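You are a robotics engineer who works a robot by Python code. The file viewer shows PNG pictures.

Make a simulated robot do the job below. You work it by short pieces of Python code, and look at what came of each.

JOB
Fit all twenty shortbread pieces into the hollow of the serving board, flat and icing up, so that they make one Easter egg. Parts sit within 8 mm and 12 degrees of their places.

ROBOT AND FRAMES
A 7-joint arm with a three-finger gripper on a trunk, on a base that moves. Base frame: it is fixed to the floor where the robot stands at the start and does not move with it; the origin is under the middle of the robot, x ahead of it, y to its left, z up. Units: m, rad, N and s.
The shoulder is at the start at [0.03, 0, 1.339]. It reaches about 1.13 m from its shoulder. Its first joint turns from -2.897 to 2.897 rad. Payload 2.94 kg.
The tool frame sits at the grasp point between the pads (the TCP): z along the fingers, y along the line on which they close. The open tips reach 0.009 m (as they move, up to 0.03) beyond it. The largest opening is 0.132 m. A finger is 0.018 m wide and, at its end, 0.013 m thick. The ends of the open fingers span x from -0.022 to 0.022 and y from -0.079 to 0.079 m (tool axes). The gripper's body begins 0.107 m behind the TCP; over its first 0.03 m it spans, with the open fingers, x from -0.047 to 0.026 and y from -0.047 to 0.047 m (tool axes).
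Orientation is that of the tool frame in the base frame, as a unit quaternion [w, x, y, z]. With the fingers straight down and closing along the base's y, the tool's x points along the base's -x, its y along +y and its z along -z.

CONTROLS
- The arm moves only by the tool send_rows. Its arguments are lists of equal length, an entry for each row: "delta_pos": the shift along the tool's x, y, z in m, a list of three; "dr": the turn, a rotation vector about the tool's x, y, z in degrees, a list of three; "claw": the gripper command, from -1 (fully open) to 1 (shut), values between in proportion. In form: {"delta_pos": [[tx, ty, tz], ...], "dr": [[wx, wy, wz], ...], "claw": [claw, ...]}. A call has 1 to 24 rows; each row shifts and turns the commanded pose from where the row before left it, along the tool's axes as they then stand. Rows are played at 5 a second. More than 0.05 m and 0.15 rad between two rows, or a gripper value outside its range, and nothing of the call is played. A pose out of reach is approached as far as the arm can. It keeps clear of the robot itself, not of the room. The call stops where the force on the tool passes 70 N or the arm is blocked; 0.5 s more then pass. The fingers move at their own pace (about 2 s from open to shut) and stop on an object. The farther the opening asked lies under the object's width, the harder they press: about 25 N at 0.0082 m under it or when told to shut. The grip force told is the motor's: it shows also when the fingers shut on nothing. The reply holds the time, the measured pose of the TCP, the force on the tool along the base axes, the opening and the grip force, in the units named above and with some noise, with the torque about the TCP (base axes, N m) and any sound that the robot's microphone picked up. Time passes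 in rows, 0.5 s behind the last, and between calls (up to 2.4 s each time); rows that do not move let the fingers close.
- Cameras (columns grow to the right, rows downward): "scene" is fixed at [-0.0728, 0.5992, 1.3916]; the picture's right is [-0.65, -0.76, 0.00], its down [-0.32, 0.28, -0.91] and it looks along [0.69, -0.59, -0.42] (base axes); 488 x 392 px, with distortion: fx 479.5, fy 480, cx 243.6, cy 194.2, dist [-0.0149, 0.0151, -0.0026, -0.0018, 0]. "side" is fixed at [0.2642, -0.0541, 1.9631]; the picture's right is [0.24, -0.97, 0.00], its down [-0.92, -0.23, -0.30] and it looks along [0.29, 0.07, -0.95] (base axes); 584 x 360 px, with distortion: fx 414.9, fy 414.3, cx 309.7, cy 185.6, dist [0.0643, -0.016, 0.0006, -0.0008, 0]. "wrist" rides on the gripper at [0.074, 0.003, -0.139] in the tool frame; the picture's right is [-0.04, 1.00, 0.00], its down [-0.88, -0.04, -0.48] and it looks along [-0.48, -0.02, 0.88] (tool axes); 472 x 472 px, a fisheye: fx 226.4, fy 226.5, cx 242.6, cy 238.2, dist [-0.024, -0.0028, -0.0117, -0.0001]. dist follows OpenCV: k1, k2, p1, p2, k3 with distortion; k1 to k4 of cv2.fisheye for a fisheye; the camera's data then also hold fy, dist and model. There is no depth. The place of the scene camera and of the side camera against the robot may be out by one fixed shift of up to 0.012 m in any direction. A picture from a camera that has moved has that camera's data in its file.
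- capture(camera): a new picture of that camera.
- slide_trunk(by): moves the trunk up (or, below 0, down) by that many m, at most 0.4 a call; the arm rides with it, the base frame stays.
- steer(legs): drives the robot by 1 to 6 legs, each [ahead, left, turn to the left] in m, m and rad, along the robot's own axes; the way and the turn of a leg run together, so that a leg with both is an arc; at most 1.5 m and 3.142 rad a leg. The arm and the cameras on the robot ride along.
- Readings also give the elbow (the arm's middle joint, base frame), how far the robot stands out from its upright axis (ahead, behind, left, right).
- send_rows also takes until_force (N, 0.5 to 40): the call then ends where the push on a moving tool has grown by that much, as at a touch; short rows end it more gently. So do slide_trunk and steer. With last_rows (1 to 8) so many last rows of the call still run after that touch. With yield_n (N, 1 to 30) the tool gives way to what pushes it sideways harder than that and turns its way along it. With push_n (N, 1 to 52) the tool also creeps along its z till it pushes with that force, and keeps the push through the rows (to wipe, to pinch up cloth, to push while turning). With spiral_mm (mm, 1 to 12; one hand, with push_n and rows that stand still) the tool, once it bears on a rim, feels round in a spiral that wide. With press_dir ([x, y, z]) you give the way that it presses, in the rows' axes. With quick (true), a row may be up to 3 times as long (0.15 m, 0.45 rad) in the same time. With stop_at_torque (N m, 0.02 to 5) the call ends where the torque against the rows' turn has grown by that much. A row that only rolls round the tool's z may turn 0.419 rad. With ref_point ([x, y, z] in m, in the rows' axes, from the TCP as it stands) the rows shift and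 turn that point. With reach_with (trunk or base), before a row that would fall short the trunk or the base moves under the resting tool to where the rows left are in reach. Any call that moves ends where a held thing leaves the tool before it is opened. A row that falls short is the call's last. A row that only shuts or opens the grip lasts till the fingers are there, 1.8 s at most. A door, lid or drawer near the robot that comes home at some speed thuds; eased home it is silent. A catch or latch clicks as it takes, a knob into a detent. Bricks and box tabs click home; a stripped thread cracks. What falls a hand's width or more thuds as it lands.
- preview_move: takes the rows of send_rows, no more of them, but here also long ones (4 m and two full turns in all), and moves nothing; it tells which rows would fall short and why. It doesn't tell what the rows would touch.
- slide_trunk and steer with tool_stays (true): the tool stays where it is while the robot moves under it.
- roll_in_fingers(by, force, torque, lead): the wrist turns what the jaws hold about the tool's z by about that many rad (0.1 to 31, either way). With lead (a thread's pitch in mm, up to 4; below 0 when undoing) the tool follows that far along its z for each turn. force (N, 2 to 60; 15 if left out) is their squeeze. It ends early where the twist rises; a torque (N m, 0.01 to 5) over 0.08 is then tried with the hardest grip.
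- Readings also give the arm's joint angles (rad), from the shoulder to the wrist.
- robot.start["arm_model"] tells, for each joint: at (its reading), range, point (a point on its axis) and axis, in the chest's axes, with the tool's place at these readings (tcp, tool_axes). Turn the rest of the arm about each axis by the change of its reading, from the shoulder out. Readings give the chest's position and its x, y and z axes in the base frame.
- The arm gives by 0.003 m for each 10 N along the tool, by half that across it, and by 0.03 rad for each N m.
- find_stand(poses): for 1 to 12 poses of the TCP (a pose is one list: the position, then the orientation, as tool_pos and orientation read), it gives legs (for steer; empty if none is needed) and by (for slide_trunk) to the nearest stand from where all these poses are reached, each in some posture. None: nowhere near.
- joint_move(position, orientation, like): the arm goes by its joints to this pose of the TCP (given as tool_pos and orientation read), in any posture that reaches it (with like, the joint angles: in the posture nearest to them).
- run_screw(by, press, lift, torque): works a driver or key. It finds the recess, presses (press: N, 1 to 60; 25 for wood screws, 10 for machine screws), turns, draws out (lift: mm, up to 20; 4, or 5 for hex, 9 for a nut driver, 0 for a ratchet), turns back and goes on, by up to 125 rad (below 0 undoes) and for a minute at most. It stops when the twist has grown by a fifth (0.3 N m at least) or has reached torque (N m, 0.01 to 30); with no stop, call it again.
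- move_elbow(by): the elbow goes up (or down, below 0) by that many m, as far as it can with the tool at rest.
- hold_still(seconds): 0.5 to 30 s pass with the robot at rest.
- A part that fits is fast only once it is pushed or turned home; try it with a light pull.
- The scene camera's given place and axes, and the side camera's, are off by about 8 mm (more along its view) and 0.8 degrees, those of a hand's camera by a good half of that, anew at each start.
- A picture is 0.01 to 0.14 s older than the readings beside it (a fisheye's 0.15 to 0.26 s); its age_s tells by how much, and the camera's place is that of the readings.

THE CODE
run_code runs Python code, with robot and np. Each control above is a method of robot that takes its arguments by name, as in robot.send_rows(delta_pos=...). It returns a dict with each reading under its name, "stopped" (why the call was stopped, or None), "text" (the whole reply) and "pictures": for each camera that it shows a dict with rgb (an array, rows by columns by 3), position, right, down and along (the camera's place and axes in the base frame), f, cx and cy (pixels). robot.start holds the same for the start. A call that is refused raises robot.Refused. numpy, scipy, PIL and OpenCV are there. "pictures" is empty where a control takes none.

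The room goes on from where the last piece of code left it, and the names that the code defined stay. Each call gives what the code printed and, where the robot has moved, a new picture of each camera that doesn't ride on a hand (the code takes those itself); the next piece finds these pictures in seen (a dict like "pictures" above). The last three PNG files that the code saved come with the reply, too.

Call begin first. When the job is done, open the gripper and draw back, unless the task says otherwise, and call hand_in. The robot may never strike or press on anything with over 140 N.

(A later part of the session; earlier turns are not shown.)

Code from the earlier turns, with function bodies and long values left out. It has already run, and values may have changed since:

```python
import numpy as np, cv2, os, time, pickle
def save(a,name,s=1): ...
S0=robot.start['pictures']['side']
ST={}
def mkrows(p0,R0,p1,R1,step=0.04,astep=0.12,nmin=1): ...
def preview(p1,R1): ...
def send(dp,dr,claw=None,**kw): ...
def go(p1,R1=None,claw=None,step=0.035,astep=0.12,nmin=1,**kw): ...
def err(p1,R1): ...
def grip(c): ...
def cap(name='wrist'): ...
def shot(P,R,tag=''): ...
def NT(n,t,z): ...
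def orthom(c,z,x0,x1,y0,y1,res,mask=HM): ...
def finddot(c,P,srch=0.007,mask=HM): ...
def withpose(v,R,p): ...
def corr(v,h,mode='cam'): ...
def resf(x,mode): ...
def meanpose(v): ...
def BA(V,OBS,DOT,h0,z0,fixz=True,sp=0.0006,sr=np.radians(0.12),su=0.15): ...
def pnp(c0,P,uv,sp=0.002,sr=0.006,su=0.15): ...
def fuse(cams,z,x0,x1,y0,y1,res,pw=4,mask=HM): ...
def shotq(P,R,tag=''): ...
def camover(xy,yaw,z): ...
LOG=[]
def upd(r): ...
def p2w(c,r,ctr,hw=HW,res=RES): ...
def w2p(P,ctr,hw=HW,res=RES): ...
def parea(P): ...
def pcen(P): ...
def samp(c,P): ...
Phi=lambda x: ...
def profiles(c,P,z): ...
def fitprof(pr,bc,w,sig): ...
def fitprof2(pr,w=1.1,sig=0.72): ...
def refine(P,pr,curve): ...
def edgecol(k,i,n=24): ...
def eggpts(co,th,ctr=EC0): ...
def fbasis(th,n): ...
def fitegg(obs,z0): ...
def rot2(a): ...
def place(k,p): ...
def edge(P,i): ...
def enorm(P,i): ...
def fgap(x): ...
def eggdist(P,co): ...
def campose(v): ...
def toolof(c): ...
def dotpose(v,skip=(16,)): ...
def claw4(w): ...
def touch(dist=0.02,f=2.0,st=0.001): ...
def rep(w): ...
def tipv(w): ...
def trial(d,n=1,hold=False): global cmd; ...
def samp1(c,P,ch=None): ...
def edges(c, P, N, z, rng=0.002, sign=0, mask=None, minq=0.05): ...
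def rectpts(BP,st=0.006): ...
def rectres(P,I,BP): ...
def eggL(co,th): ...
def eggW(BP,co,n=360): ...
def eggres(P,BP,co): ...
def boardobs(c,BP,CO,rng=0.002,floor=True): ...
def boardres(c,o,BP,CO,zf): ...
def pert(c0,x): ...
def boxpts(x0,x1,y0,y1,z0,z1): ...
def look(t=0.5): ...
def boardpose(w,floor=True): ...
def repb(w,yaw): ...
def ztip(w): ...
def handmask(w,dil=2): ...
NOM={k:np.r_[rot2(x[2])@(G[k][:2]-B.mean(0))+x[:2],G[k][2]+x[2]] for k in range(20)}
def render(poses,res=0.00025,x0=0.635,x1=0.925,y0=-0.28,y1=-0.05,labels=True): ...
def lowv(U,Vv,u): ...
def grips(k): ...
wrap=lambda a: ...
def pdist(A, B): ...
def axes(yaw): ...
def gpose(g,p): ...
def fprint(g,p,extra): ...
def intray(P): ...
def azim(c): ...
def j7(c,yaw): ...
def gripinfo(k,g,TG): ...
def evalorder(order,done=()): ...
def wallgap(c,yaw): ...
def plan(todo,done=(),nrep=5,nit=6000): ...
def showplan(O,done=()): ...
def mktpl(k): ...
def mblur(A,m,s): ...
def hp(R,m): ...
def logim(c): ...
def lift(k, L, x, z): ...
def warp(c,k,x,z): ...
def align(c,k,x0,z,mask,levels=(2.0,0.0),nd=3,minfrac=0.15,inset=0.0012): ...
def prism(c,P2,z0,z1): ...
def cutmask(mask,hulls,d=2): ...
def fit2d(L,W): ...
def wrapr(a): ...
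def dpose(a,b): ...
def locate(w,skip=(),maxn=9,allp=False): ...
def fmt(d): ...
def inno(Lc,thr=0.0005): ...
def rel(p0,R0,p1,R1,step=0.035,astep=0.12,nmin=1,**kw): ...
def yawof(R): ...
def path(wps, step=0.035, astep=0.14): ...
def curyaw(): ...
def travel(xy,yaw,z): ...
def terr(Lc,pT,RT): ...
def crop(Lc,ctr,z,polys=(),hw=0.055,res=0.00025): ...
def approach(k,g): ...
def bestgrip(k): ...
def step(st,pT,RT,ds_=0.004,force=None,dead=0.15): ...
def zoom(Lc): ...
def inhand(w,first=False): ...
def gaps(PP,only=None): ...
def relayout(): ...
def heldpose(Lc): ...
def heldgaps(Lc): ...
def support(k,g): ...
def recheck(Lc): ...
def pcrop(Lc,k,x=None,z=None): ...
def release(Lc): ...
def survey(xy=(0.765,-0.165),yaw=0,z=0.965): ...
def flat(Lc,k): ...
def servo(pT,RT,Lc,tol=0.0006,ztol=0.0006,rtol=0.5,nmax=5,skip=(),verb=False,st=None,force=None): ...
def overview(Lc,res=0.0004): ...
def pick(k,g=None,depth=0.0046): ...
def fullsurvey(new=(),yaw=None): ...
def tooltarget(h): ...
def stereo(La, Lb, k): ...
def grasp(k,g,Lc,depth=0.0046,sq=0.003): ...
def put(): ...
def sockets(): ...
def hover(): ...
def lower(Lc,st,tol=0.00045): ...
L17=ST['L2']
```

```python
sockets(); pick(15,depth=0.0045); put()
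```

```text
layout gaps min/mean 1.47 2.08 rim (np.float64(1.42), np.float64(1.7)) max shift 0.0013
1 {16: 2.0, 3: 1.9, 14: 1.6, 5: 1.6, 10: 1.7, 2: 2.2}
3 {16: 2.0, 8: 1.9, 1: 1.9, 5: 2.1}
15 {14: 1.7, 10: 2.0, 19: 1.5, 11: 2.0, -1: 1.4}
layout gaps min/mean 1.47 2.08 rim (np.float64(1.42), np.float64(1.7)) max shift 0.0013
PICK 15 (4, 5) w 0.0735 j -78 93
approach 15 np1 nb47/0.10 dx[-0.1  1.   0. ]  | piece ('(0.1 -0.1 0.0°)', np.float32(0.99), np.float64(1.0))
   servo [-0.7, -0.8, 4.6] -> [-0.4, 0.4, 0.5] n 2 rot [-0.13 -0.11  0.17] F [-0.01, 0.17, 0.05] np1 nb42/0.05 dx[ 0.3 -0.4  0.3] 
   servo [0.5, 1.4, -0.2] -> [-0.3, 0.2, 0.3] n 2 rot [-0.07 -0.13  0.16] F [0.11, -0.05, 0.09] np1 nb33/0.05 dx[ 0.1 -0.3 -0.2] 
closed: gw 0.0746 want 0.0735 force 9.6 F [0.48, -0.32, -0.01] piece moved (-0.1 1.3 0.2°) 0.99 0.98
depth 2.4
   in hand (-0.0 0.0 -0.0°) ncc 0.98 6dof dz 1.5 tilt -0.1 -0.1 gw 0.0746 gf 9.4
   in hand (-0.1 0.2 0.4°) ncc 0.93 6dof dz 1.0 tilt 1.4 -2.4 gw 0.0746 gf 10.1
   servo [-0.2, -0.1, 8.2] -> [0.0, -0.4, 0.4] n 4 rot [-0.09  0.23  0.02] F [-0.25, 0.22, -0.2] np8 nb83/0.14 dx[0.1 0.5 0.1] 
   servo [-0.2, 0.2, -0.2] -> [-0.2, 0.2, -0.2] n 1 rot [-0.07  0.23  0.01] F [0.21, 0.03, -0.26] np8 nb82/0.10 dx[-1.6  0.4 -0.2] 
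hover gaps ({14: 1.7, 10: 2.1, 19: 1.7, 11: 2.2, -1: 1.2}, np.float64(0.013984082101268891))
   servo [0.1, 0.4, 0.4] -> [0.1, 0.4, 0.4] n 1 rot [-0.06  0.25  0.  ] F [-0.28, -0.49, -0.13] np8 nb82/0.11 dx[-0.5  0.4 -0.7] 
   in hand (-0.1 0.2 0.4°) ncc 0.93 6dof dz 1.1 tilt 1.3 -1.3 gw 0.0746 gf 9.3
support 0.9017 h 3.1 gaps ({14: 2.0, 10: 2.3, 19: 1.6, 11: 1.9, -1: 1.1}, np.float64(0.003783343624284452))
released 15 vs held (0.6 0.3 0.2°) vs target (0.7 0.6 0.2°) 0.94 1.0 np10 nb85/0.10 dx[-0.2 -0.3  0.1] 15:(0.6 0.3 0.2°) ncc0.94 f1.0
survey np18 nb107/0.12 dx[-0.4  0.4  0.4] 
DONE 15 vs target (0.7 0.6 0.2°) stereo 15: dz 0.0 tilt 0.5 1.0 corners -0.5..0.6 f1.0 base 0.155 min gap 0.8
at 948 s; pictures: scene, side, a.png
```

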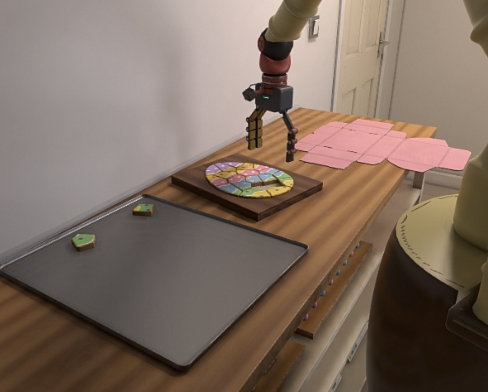

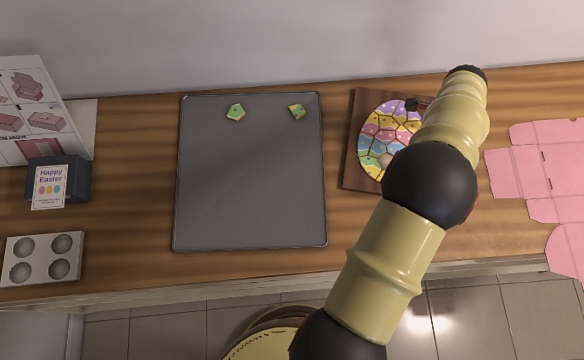

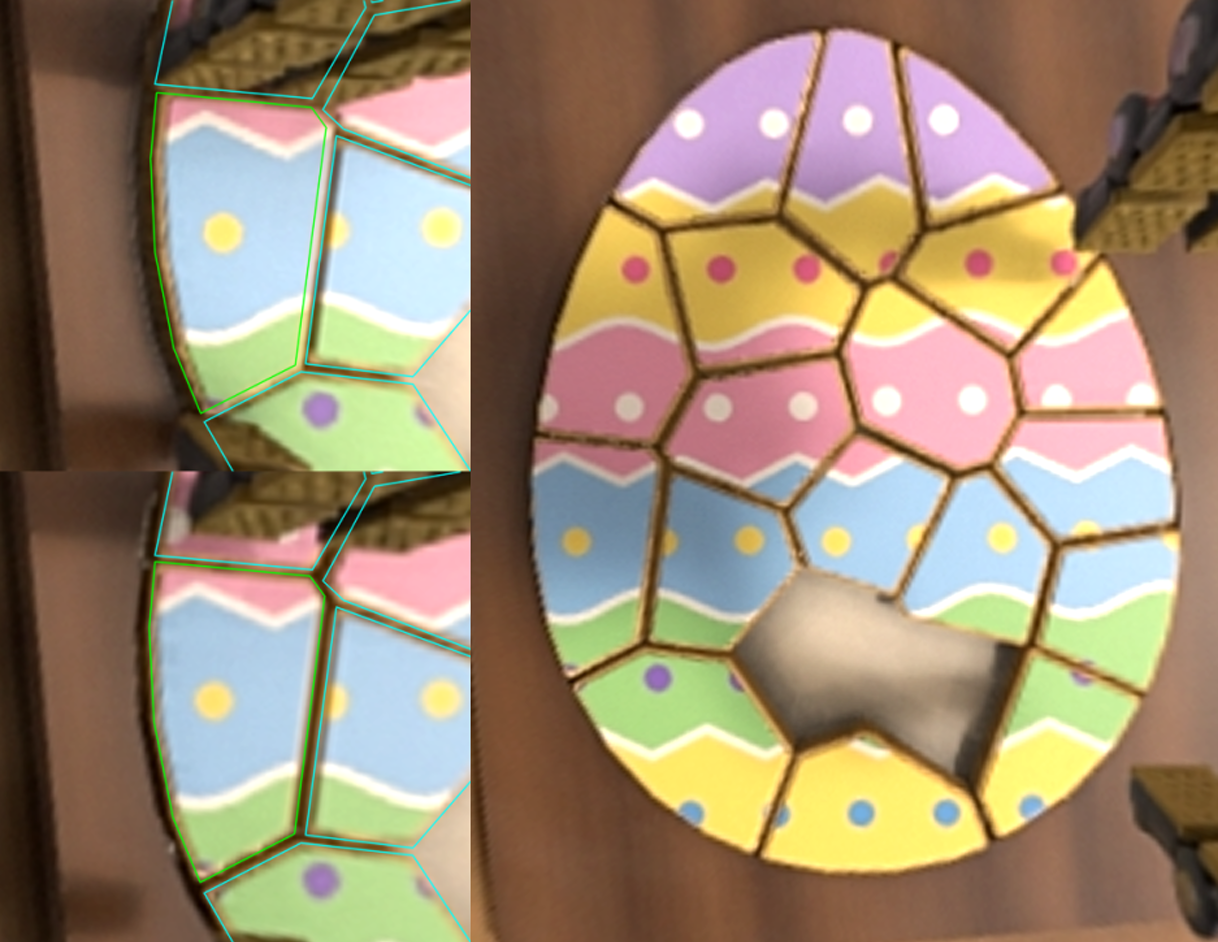

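```python
pick(1,depth=0.0046); put(); sockets()
```

```text
layout gaps min/mean 1.57 2.1 rim None max shift 0.0013
PICK 1 (2, 3) w 0.0513 j -57 99
approach 1 np2 nb0/0.00 dx[-0.2 -0.3  0.1]  | piece ('(-0.1 -0.1 0.2°)', np.float32(0.99), np.float64(1.0))
   servo [4.3, 0.6, 10.4] -> [-0.2, 0.8, 0.7] n 2 rot [-0.27  0.14  0.08] F [-0.22, -0.34, 0.0] np2 nb0/0.00 dx[-0.1 -0.   0.1] 
   servo [-0.8, -1.6, -0.3] -> [-0.1, 0.1, 0.4] n 3 rot [-0.24  0.09  0.1 ] F [0.03, 0.11, -0.17] np2 nb0/0.00 dx[-0.7  0.1  0.9] 
closed: gw 0.0529 want 0.0513 force 10.0 F [-0.11, -0.15, 0.49] piece moved (-0.3 -0.3 -0.0°) 0.98 0.98
depth 5.4
   in hand (0.0 0.0 -0.0°) ncc 0.98 6dof dz -0.1 tilt -0.2 0.3 gw 0.0529 gf 9.5
   in hand (-0.0 0.1 0.3°) ncc 0.87 6dof dz 1.4 tilt -1.7 -6.4 gw 0.0529 gf 8.9
   servo [0.7, 0.8, 6.5] -> [-0.4, -0.1, -0.3] n 2 rot [-0.09  0.17  0.2 ] F [-0.29, 0.05, -0.08] np9 nb105/0.08 dx[-0.3  0.  -0.4] 
   servo [-0.1, -0.0, -0.4] -> [-0.1, -0.0, -0.4] n 1 rot [-0.08  0.14  0.18] F [-0.24, 0.32, 0.05] np9 nb106/0.09 dx[-0.2  0.7 -0.9] 
hover gaps ({16: 1.9, 14: 1.5, 5: 1.6, 10: 1.8, 2: 2.3}, np.float64(0.013807426863376993))
   servo [-0.8, -0.5, 0.8] -> [-0.4, 0.2, -0.0] n 2 rot [-0.07  0.15  0.19] F [0.3, 0.04, -0.47] np9 nb99/0.08 dx[-0.6 -0.  -0.4] 
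   in hand (0.0 0.2 0.2°) ncc 0.87 6dof dz 1.6 tilt -1.6 -6.7 gw 0.0529 gf 9.7
support 0.9017 h 6.1 gaps ({16: 1.8, 14: 1.2, 5: 2.0, 10: 1.7, 2: 2.6}, np.float64(0.0063375421810017984))
released 1 vs held (-0.4 -1.1 0.2°) vs target (-0.8 -0.9 0.4°) 0.91 1.0 np15 nb122/0.10 dx[-0.9  0.4  0. ] 1:(-0.4 -1.1 0.2°) ncc0.91 f1.0
survey np19 nb103/0.12 dx[-0.3  0.1  0.2] 
DONE 1 vs target (-0.8 -0.9 0.2°) stereo 1: dz 0.1 tilt 0.1 0.7 corners -0.2..0.4 f1.0 base 0.082 min gap 1.1
layout gaps min/mean 1.39 1.86 rim None max shift 0.0016
3 {16: 2.1, 8: 1.4, 1: 1.4, 5: 2.2}
at 988 s; pictures: scene, side, a.png
```

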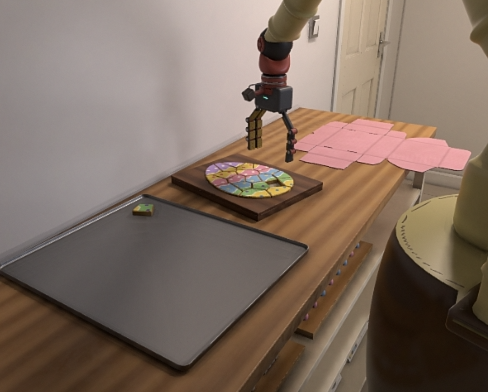

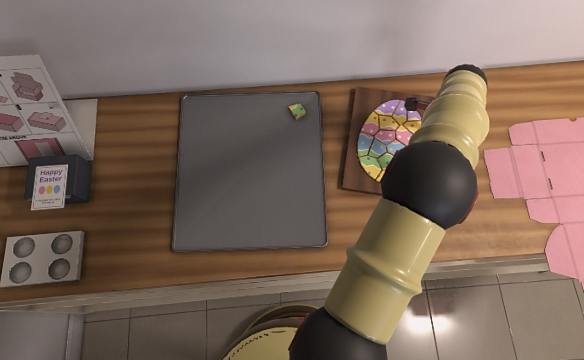

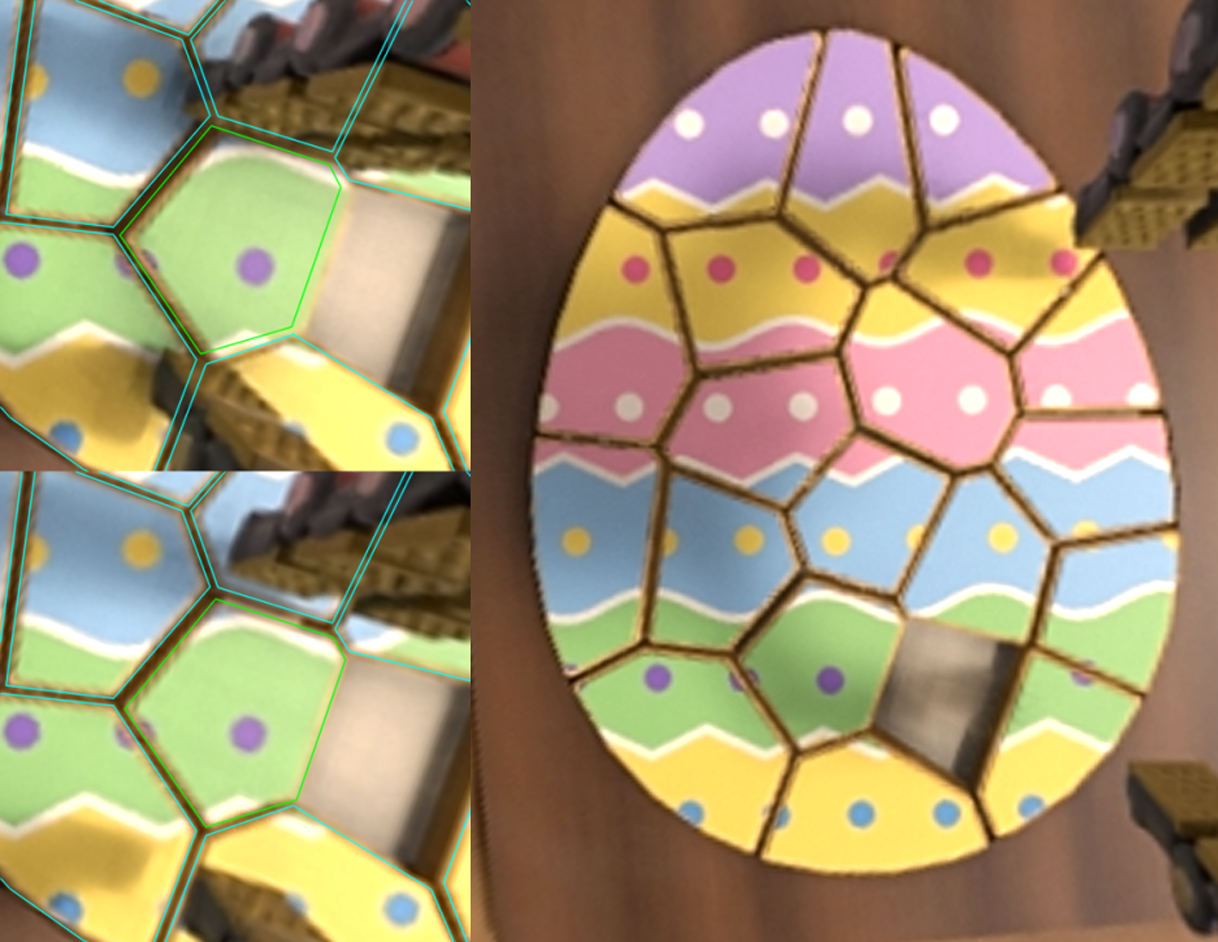

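```python
pick(3,depth=0.0046); put()
```

```text
layout gaps min/mean 1.39 1.86 rim None max shift 0.0016
PICK 3 (3, 0) w 0.0448 j 71 -72
approach 3 np1 nb0/0.00 dx[0. 0. 0.] 3:(0.4 0.4 -0.1°) ncc0.98 f1.0 | piece ('(0.4 0.4 -0.1°)', np.float32(0.98), np.float64(1.0))
   servo [-0.8, 0.2, 5.7] -> [0.4, 0.9, 1.1] n 2 rot [-0.2  -0.16  0.18] F [0.14, 0.19, -0.08] np1 nb0/0.00 dx[ 0.4 -0.1  0.1] 
   servo [1.1, -0.3, -0.8] -> [-0.5, 0.2, -0.2] n 5 rot [-0.25 -0.12  0.18] F [0.2, -0.07, 0.02] np1 nb0/0.00 dx[-0.2 -0.1 -0. ] 
closed: gw 0.0451 want 0.0448 force 7.9 F [-0.15, 0.29, 0.59] piece moved (0.4 0.3 0.1°) 0.96 0.98
depth 4.8
   in hand (0.0 0.0 -0.0°) ncc 0.96 6dof dz -1.6 tilt -0.0 -0.6 gw 0.0451 gf 8.0
   in hand (0.0 0.0 0.1°) ncc 0.95 6dof dz -0.5 tilt 0.1 0.6 gw 0.0451 gf 7.8
   servo [-0.7, -0.1, 7.8] -> [0.4, 0.3, 0.4] n 6 rot [0.08 0.09 0.13] F [-0.21, 0.44, 0.53] np9 nb75/0.14 dx[ 0.   0.5 -0.2] 2:(-0.1 -0.3 -1.3°) ncc0.96 f0.6
   servo [0.2, -0.1, -0.3] -> [0.2, -0.1, -0.3] n 1 rot [-0.    0.12  0.13] F [-0.02, -0.07, -0.37] np9 nb74/0.15 dx[-0.2 -0.8 -0.6] 
hover gaps ({16: 2.3, 8: 1.3, 1: 1.4, 5: 2.0}, np.float64(0.013929384485753205))
   servo [-0.2, -1.2, 0.5] -> [0.4, -0.4, -0.1] n 2 rot [0.02 0.1  0.09] F [-0.49, -0.05, -0.06] np9 nb75/0.19 dx[ 0.4 -0.4 -0.2] 
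   in hand (0.0 0.0 0.1°) ncc 0.95 6dof dz -0.4 tilt 0.0 1.2 gw 0.0451 gf 7.9
support 0.9017 h 5.5 gaps ({16: 2.6, 8: 1.2, 1: 1.6, 5: 1.8}, np.float64(0.005717082089523373))
released 3 vs held (-0.7 -1.0 0.4°) vs target (-0.4 -1.4 0.5°) 0.95 1.0 np12 nb81/0.15 dx[ 0.5  0.  -0.1] 8:(-0.1 -0.7 0.6°) ncc0.97 f1.0 3:(-0.7 -1.0 0.4°) ncc0.95 f1.0
survey np20 nb105/0.13 dx[-0.1  1.4 -0.4] 8:(-0.3 -0.9 0.7°) ncc0.94 f1.0
DONE 3 vs target (-0.5 -1.4 0.5°) stereo 3: dz 0.2 tilt -0.0 0.3 corners 0.0..0.3 f1.0 base 0.152 min gap 0.8
at 1028 s; pictures: scene, side, a.png
```

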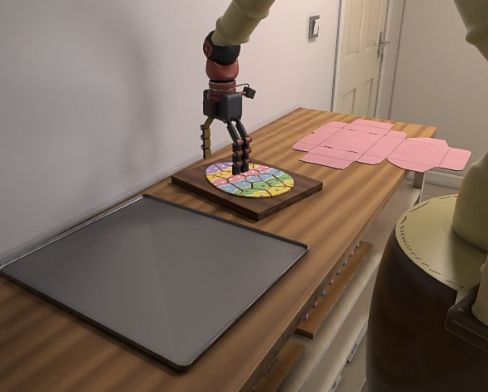

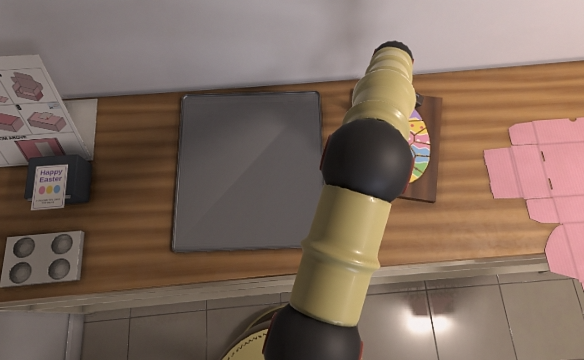

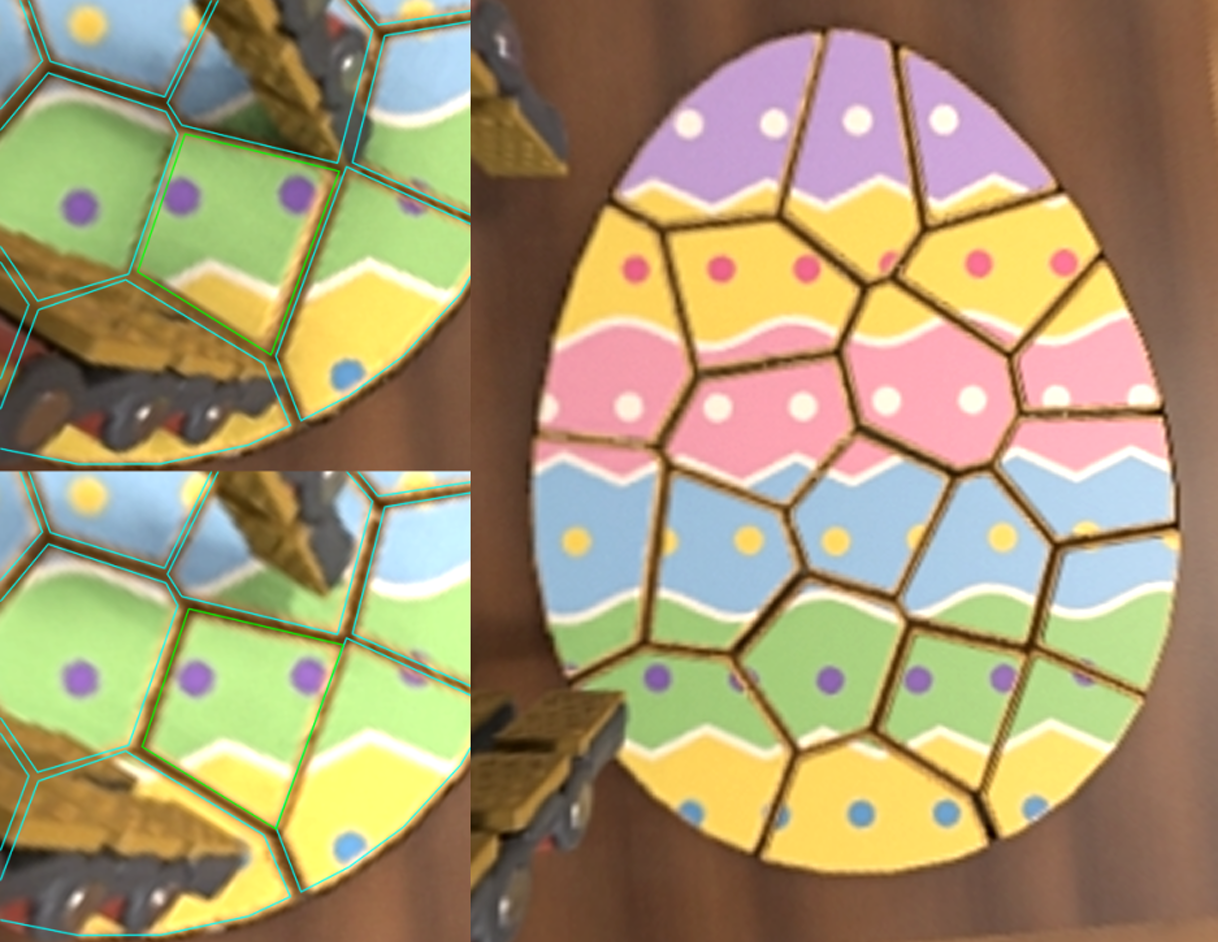

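```python
grip(-1)
La=survey((0.78,-0.215),90,1.0); Lb=survey((0.78,-0.115),90,1.02); Lc_=survey((0.735,-0.18),90,1.0); Ld=survey((0.825,-0.18),90,1.0)
for L in (La,Lb,Lc_,Ld): print(inno(L))
for j in range(20):
    xs=[L['ME'][j]['x'] for L in (La,Lb,Lc_,Ld) if j in L['ME'] and L['ME'][j]['frac']>0.8]
    d=np.mean([dpose(x,NOM[j]) for x in xs],0)
    print(j,'off ideal',fmt(d),len(xs),'|',stereo(La,Lb,j),'|',stereo(Lc_,Ld,j))
save(overview(La,0.0003),'a.png')
```

```text
np20 nb92/0.13 dx[-0.  0.  1.] 
np20 nb103/0.12 dx[0.8 0.1 0.3] 
np20 nb135/0.16 dx[-0.4 -0.  -1.2] 
np20 nb111/0.16 dx[0.1 0.5 0.3] 
0 off ideal (0.7 0.1 0.1°) 4 | 0: dz -0.1 tilt -0.9 1.1 corners -0.6..0.5 f1.0 | 0: dz 0.1 tilt 0.3 0.1 corners -0.0..0.3 f1.0
1 off ideal (-2.1 -1.2 0.7°) 4 | 1: dz -0.2 tilt 1.2 0.6 corners -0.8..0.4 f1.0 | 1: dz -0.0 tilt 0.5 -0.0 corners -0.3..0.2 f1.0
2 off ideal (-0.6 -0.0 1.2°) 4 | 2: dz -0.2 tilt -0.5 -0.2 corners -0.4..0.0 f1.0 | 2: dz -0.0 tilt 0.5 0.2 corners -0.3..0.2 f1.0
3 off ideal (-1.6 -2.5 1.4°) 4 | 3: dz -0.3 tilt 0.6 3.1 corners -1.5..0.8 f1.0 | 3: dz -0.0 tilt 0.5 0.5 corners -0.4..0.3 f1.0
4 off ideal (1.0 0.2 0.7°) 4 | 4: dz -0.0 tilt -1.2 2.1 corners -0.8..0.9 f1.0 | 4: dz 0.3 tilt 0.4 -0.2 corners 0.1..0.4 f1.0
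5 off ideal (-0.2 0.1 0.8°) 4 | 5: dz -0.3 tilt 0.2 1.0 corners -0.6..0.2 f1.0 | 5: dz 0.0 tilt -0.2 0.2 corners -0.1..0.1 f1.0
6 off ideal (-0.4 1.0 0.2°) 4 | 6: dz -0.1 tilt 0.0 0.5 corners -0.4..0.2 f1.0 | 6: dz 0.3 tilt 0.3 0.3 corners 0.1..0.4 f1.0
7 off ideal (0.8 -0.0 0.8°) 4 | 7: dz 0.1 tilt -0.3 2.1 corners -0.7..0.9 f1.0 | 7: dz 0.0 tilt 0.5 -0.2 corners -0.2..0.3 f1.0
8 off ideal (0.1 -2.2 1.4°) 4 | 8: dz -0.3 tilt 1.2 3.8 corners -1.9..0.9 f1.0 | 8: dz -0.2 tilt 1.7 1.7 corners -0.9..0.8 f1.0
9 off ideal (-0.4 1.3 0.3°) 4 | 9: dz -0.2 tilt 0.2 -0.2 corners -0.3..-0.0 f1.0 | 9: dz 0.1 tilt -1.0 -0.0 corners -0.3..0.5 f1.0
10 off ideal (-1.1 -0.1 0.7°) 4 | 10: dz -0.2 tilt -0.3 0.0 corners -0.4..-0.0 f1.0 | 10: dz -0.1 tilt -0.0 0.1 corners -0.1..-0.0 f1.0
11 off ideal (-0.8 0.9 0.4°) 4 | 11: dz -0.2 tilt -0.4 0.4 corners -0.5..0.1 f1.0 | 11: dz 0.1 tilt 0.3 0.0 corners -0.1..0.3 f1.0
12 off ideal (0.9 -0.1 0.0°) 4 | 12: dz -0.2 tilt 0.2 1.2 corners -0.8..0.5 f1.0 | 12: dz 0.2 tilt -0.7 0.1 corners -0.1..0.6 f1.0
13 off ideal (0.2 -1.4 1.2°) 4 | 13: dz -0.4 tilt 1.0 3.1 corners -1.4..0.9 f1.0 | 13: dz 0.1 tilt 0.6 0.1 corners -0.2..0.3 f1.0
14 off ideal (-1.1 -0.3 0.8°) 3 | 14: dz -0.0 tilt 0.3 0.3 corners -0.3..0.2 f0.6 | 14: dz -0.0 tilt 0.7 0.0 corners -0.5..0.4 f0.8
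15 off ideal (-0.6 0.8 1.0°) 4 | 15: dz -0.1 tilt 0.1 0.2 corners -0.2..0.0 f1.0 | 15: dz 0.1 tilt 0.1 0.1 corners 0.1..0.2 f0.9
16 off ideal (-2.0 -0.8 1.7°) 4 | 16: dz -0.0 tilt 0.8 0.9 corners -0.7..0.5 f1.0 | 16: dz -0.4 tilt 2.8 0.0 corners -1.3..0.8 f1.0
17 off ideal (0.7 0.5 0.2°) 4 | 17: dz -0.6 tilt -1.3 3.5 corners -2.4..1.2 f1.0 | 17: dz 0.0 tilt 0.7 0.4 corners -0.3..0.4 f1.0
18 off ideal (0.5 0.7 0.7°) 4 | 18: dz -0.3 tilt -0.3 0.7 corners -0.6..0.1 f1.0 | 18: dz 0.2 tilt 0.1 -0.0 corners 0.2..0.3 f1.0
19 off ideal (-1.1 -0.2 1.0°) 4 | 19: dz -0.2 tilt -0.0 0.1 corners -0.2..-0.1 f1.0 | 19: dz 0.0 tilt 0.1 -0.5 corners -0.2..0.3 f1.0
at 1037 s; pictures: scene, side, a.png
```

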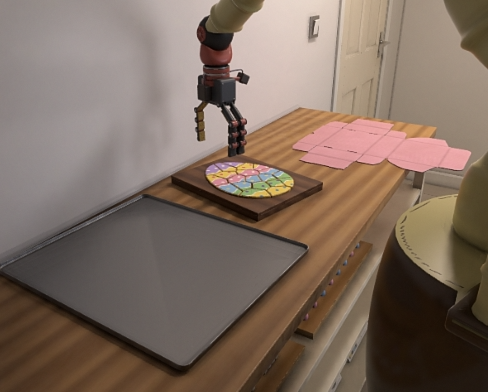

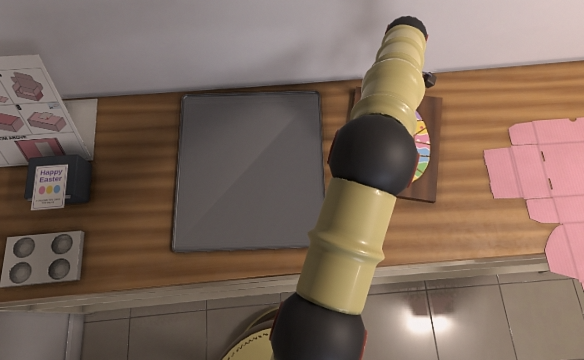

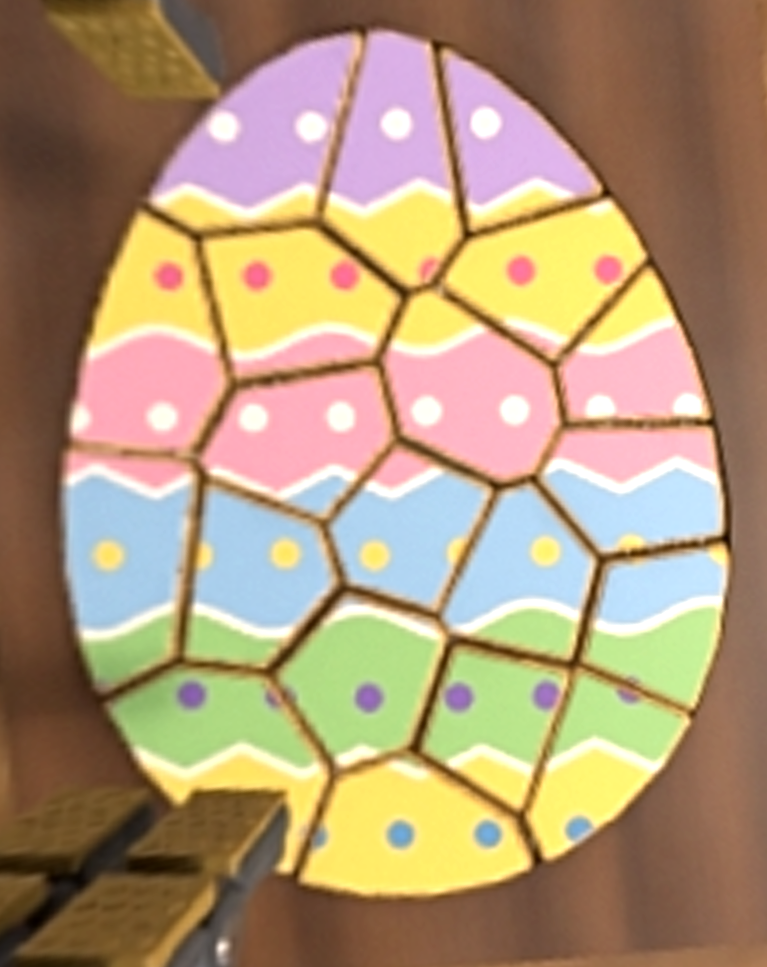

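```python
p=ST['p']; path([(p[0]-0.05,p[1],1.05,curyaw()),(0.5,-0.36,1.1,0.0)])
r=upd(robot.hold_still(seconds=2)); print(r['text'])
s=cap('side'); c=cap('scene')
save(np.vstack([S0['rgb'],s['rgb']]),'a.png',1.6)
save(c['rgb'][140:240,160:335],'b.png',6)
print([l for t in LOG for l in t.split('\n') if 'sound' in l.lower() or 'heard' in l.lower()])
print(max(np.linalg.norm(eval(l.split(':')[1])) for t in LOG for l in t.split('\n') if l.startswith('contact_force')))
```

```text
time_s: 1043.4
tool_pos: [0.5028, -0.3604, 1.1003]
orientation: [-0.001, -0.003, 1.0, 0.004]
contact_force: [0.1, -0.8, 0.7]
mean force: [-0.07, 0.06, -0.05]
wrist_torque: [0.02, -0.03, 0.0]
grip_width: 0.1316
gripper_force: 0.0
joint angles: [0.648, 0.073, 0.571, 1.709, 0.007, 0.791, -0.656]
elbow: [0.2425, -0.1658, 1.6323]
trunk travel left (down, up): [-0.319, 0.221]
robot x, y, heading: [0.064, -0.0546, 0.0]
stands out: [0.505, 0.298, 0.273, 0.394]
chest position: [0.0696, -0.0551, 1.2533]
chest axes: [[1.0, 0.0001, -0.0034], [0.0, 1.0, 0.0012], [0.0034, -0.0012, 1.0]]
[]
4.323193264243457
at 1043 s; pictures: scene, side, a.png, b.png
```

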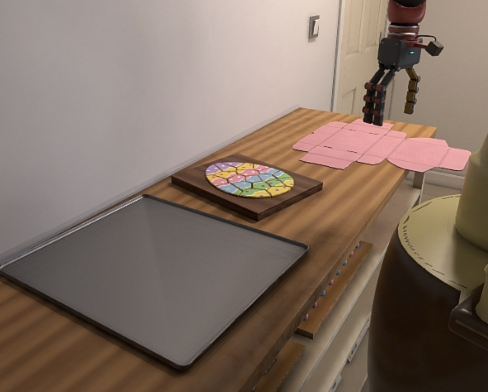

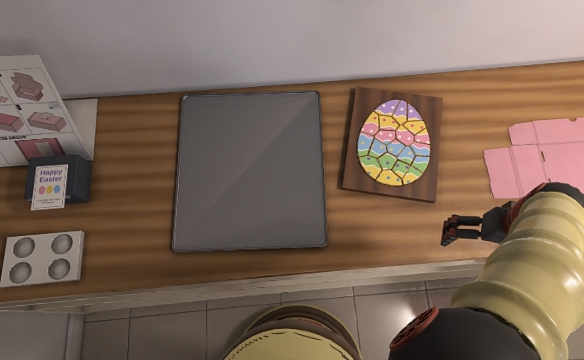

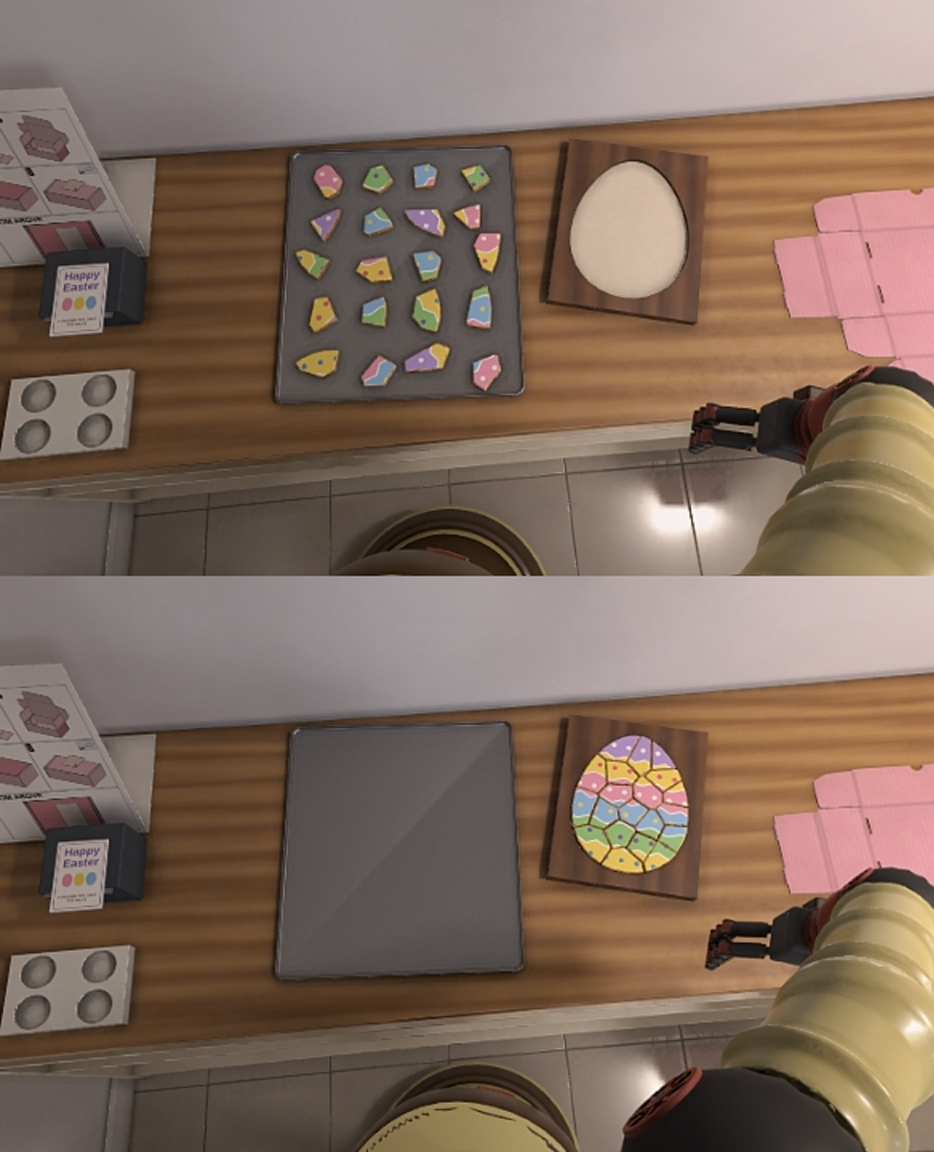

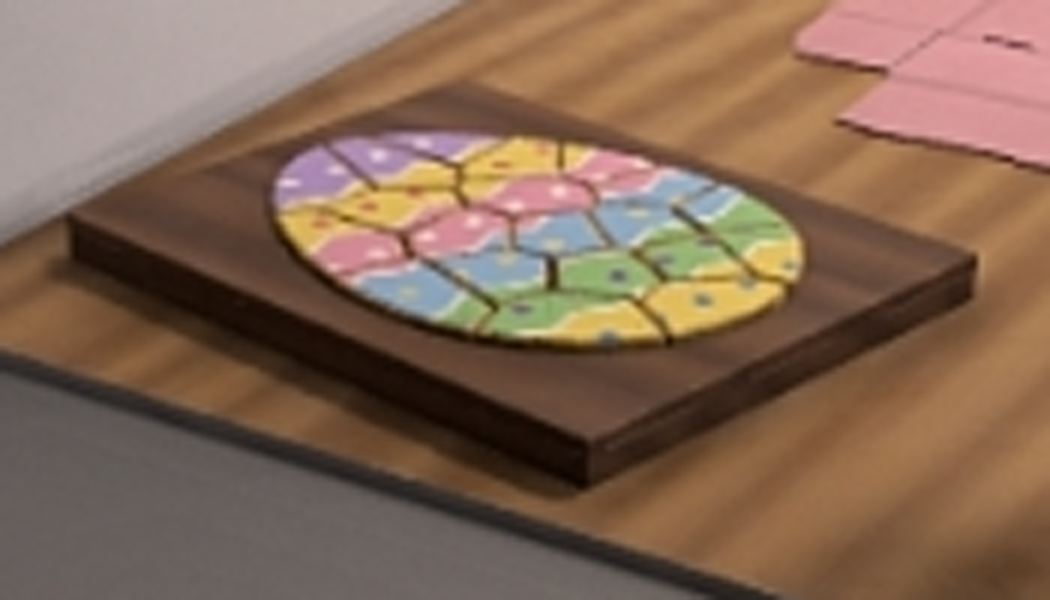

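Request:
hand_in()

```text
Handed in.
```

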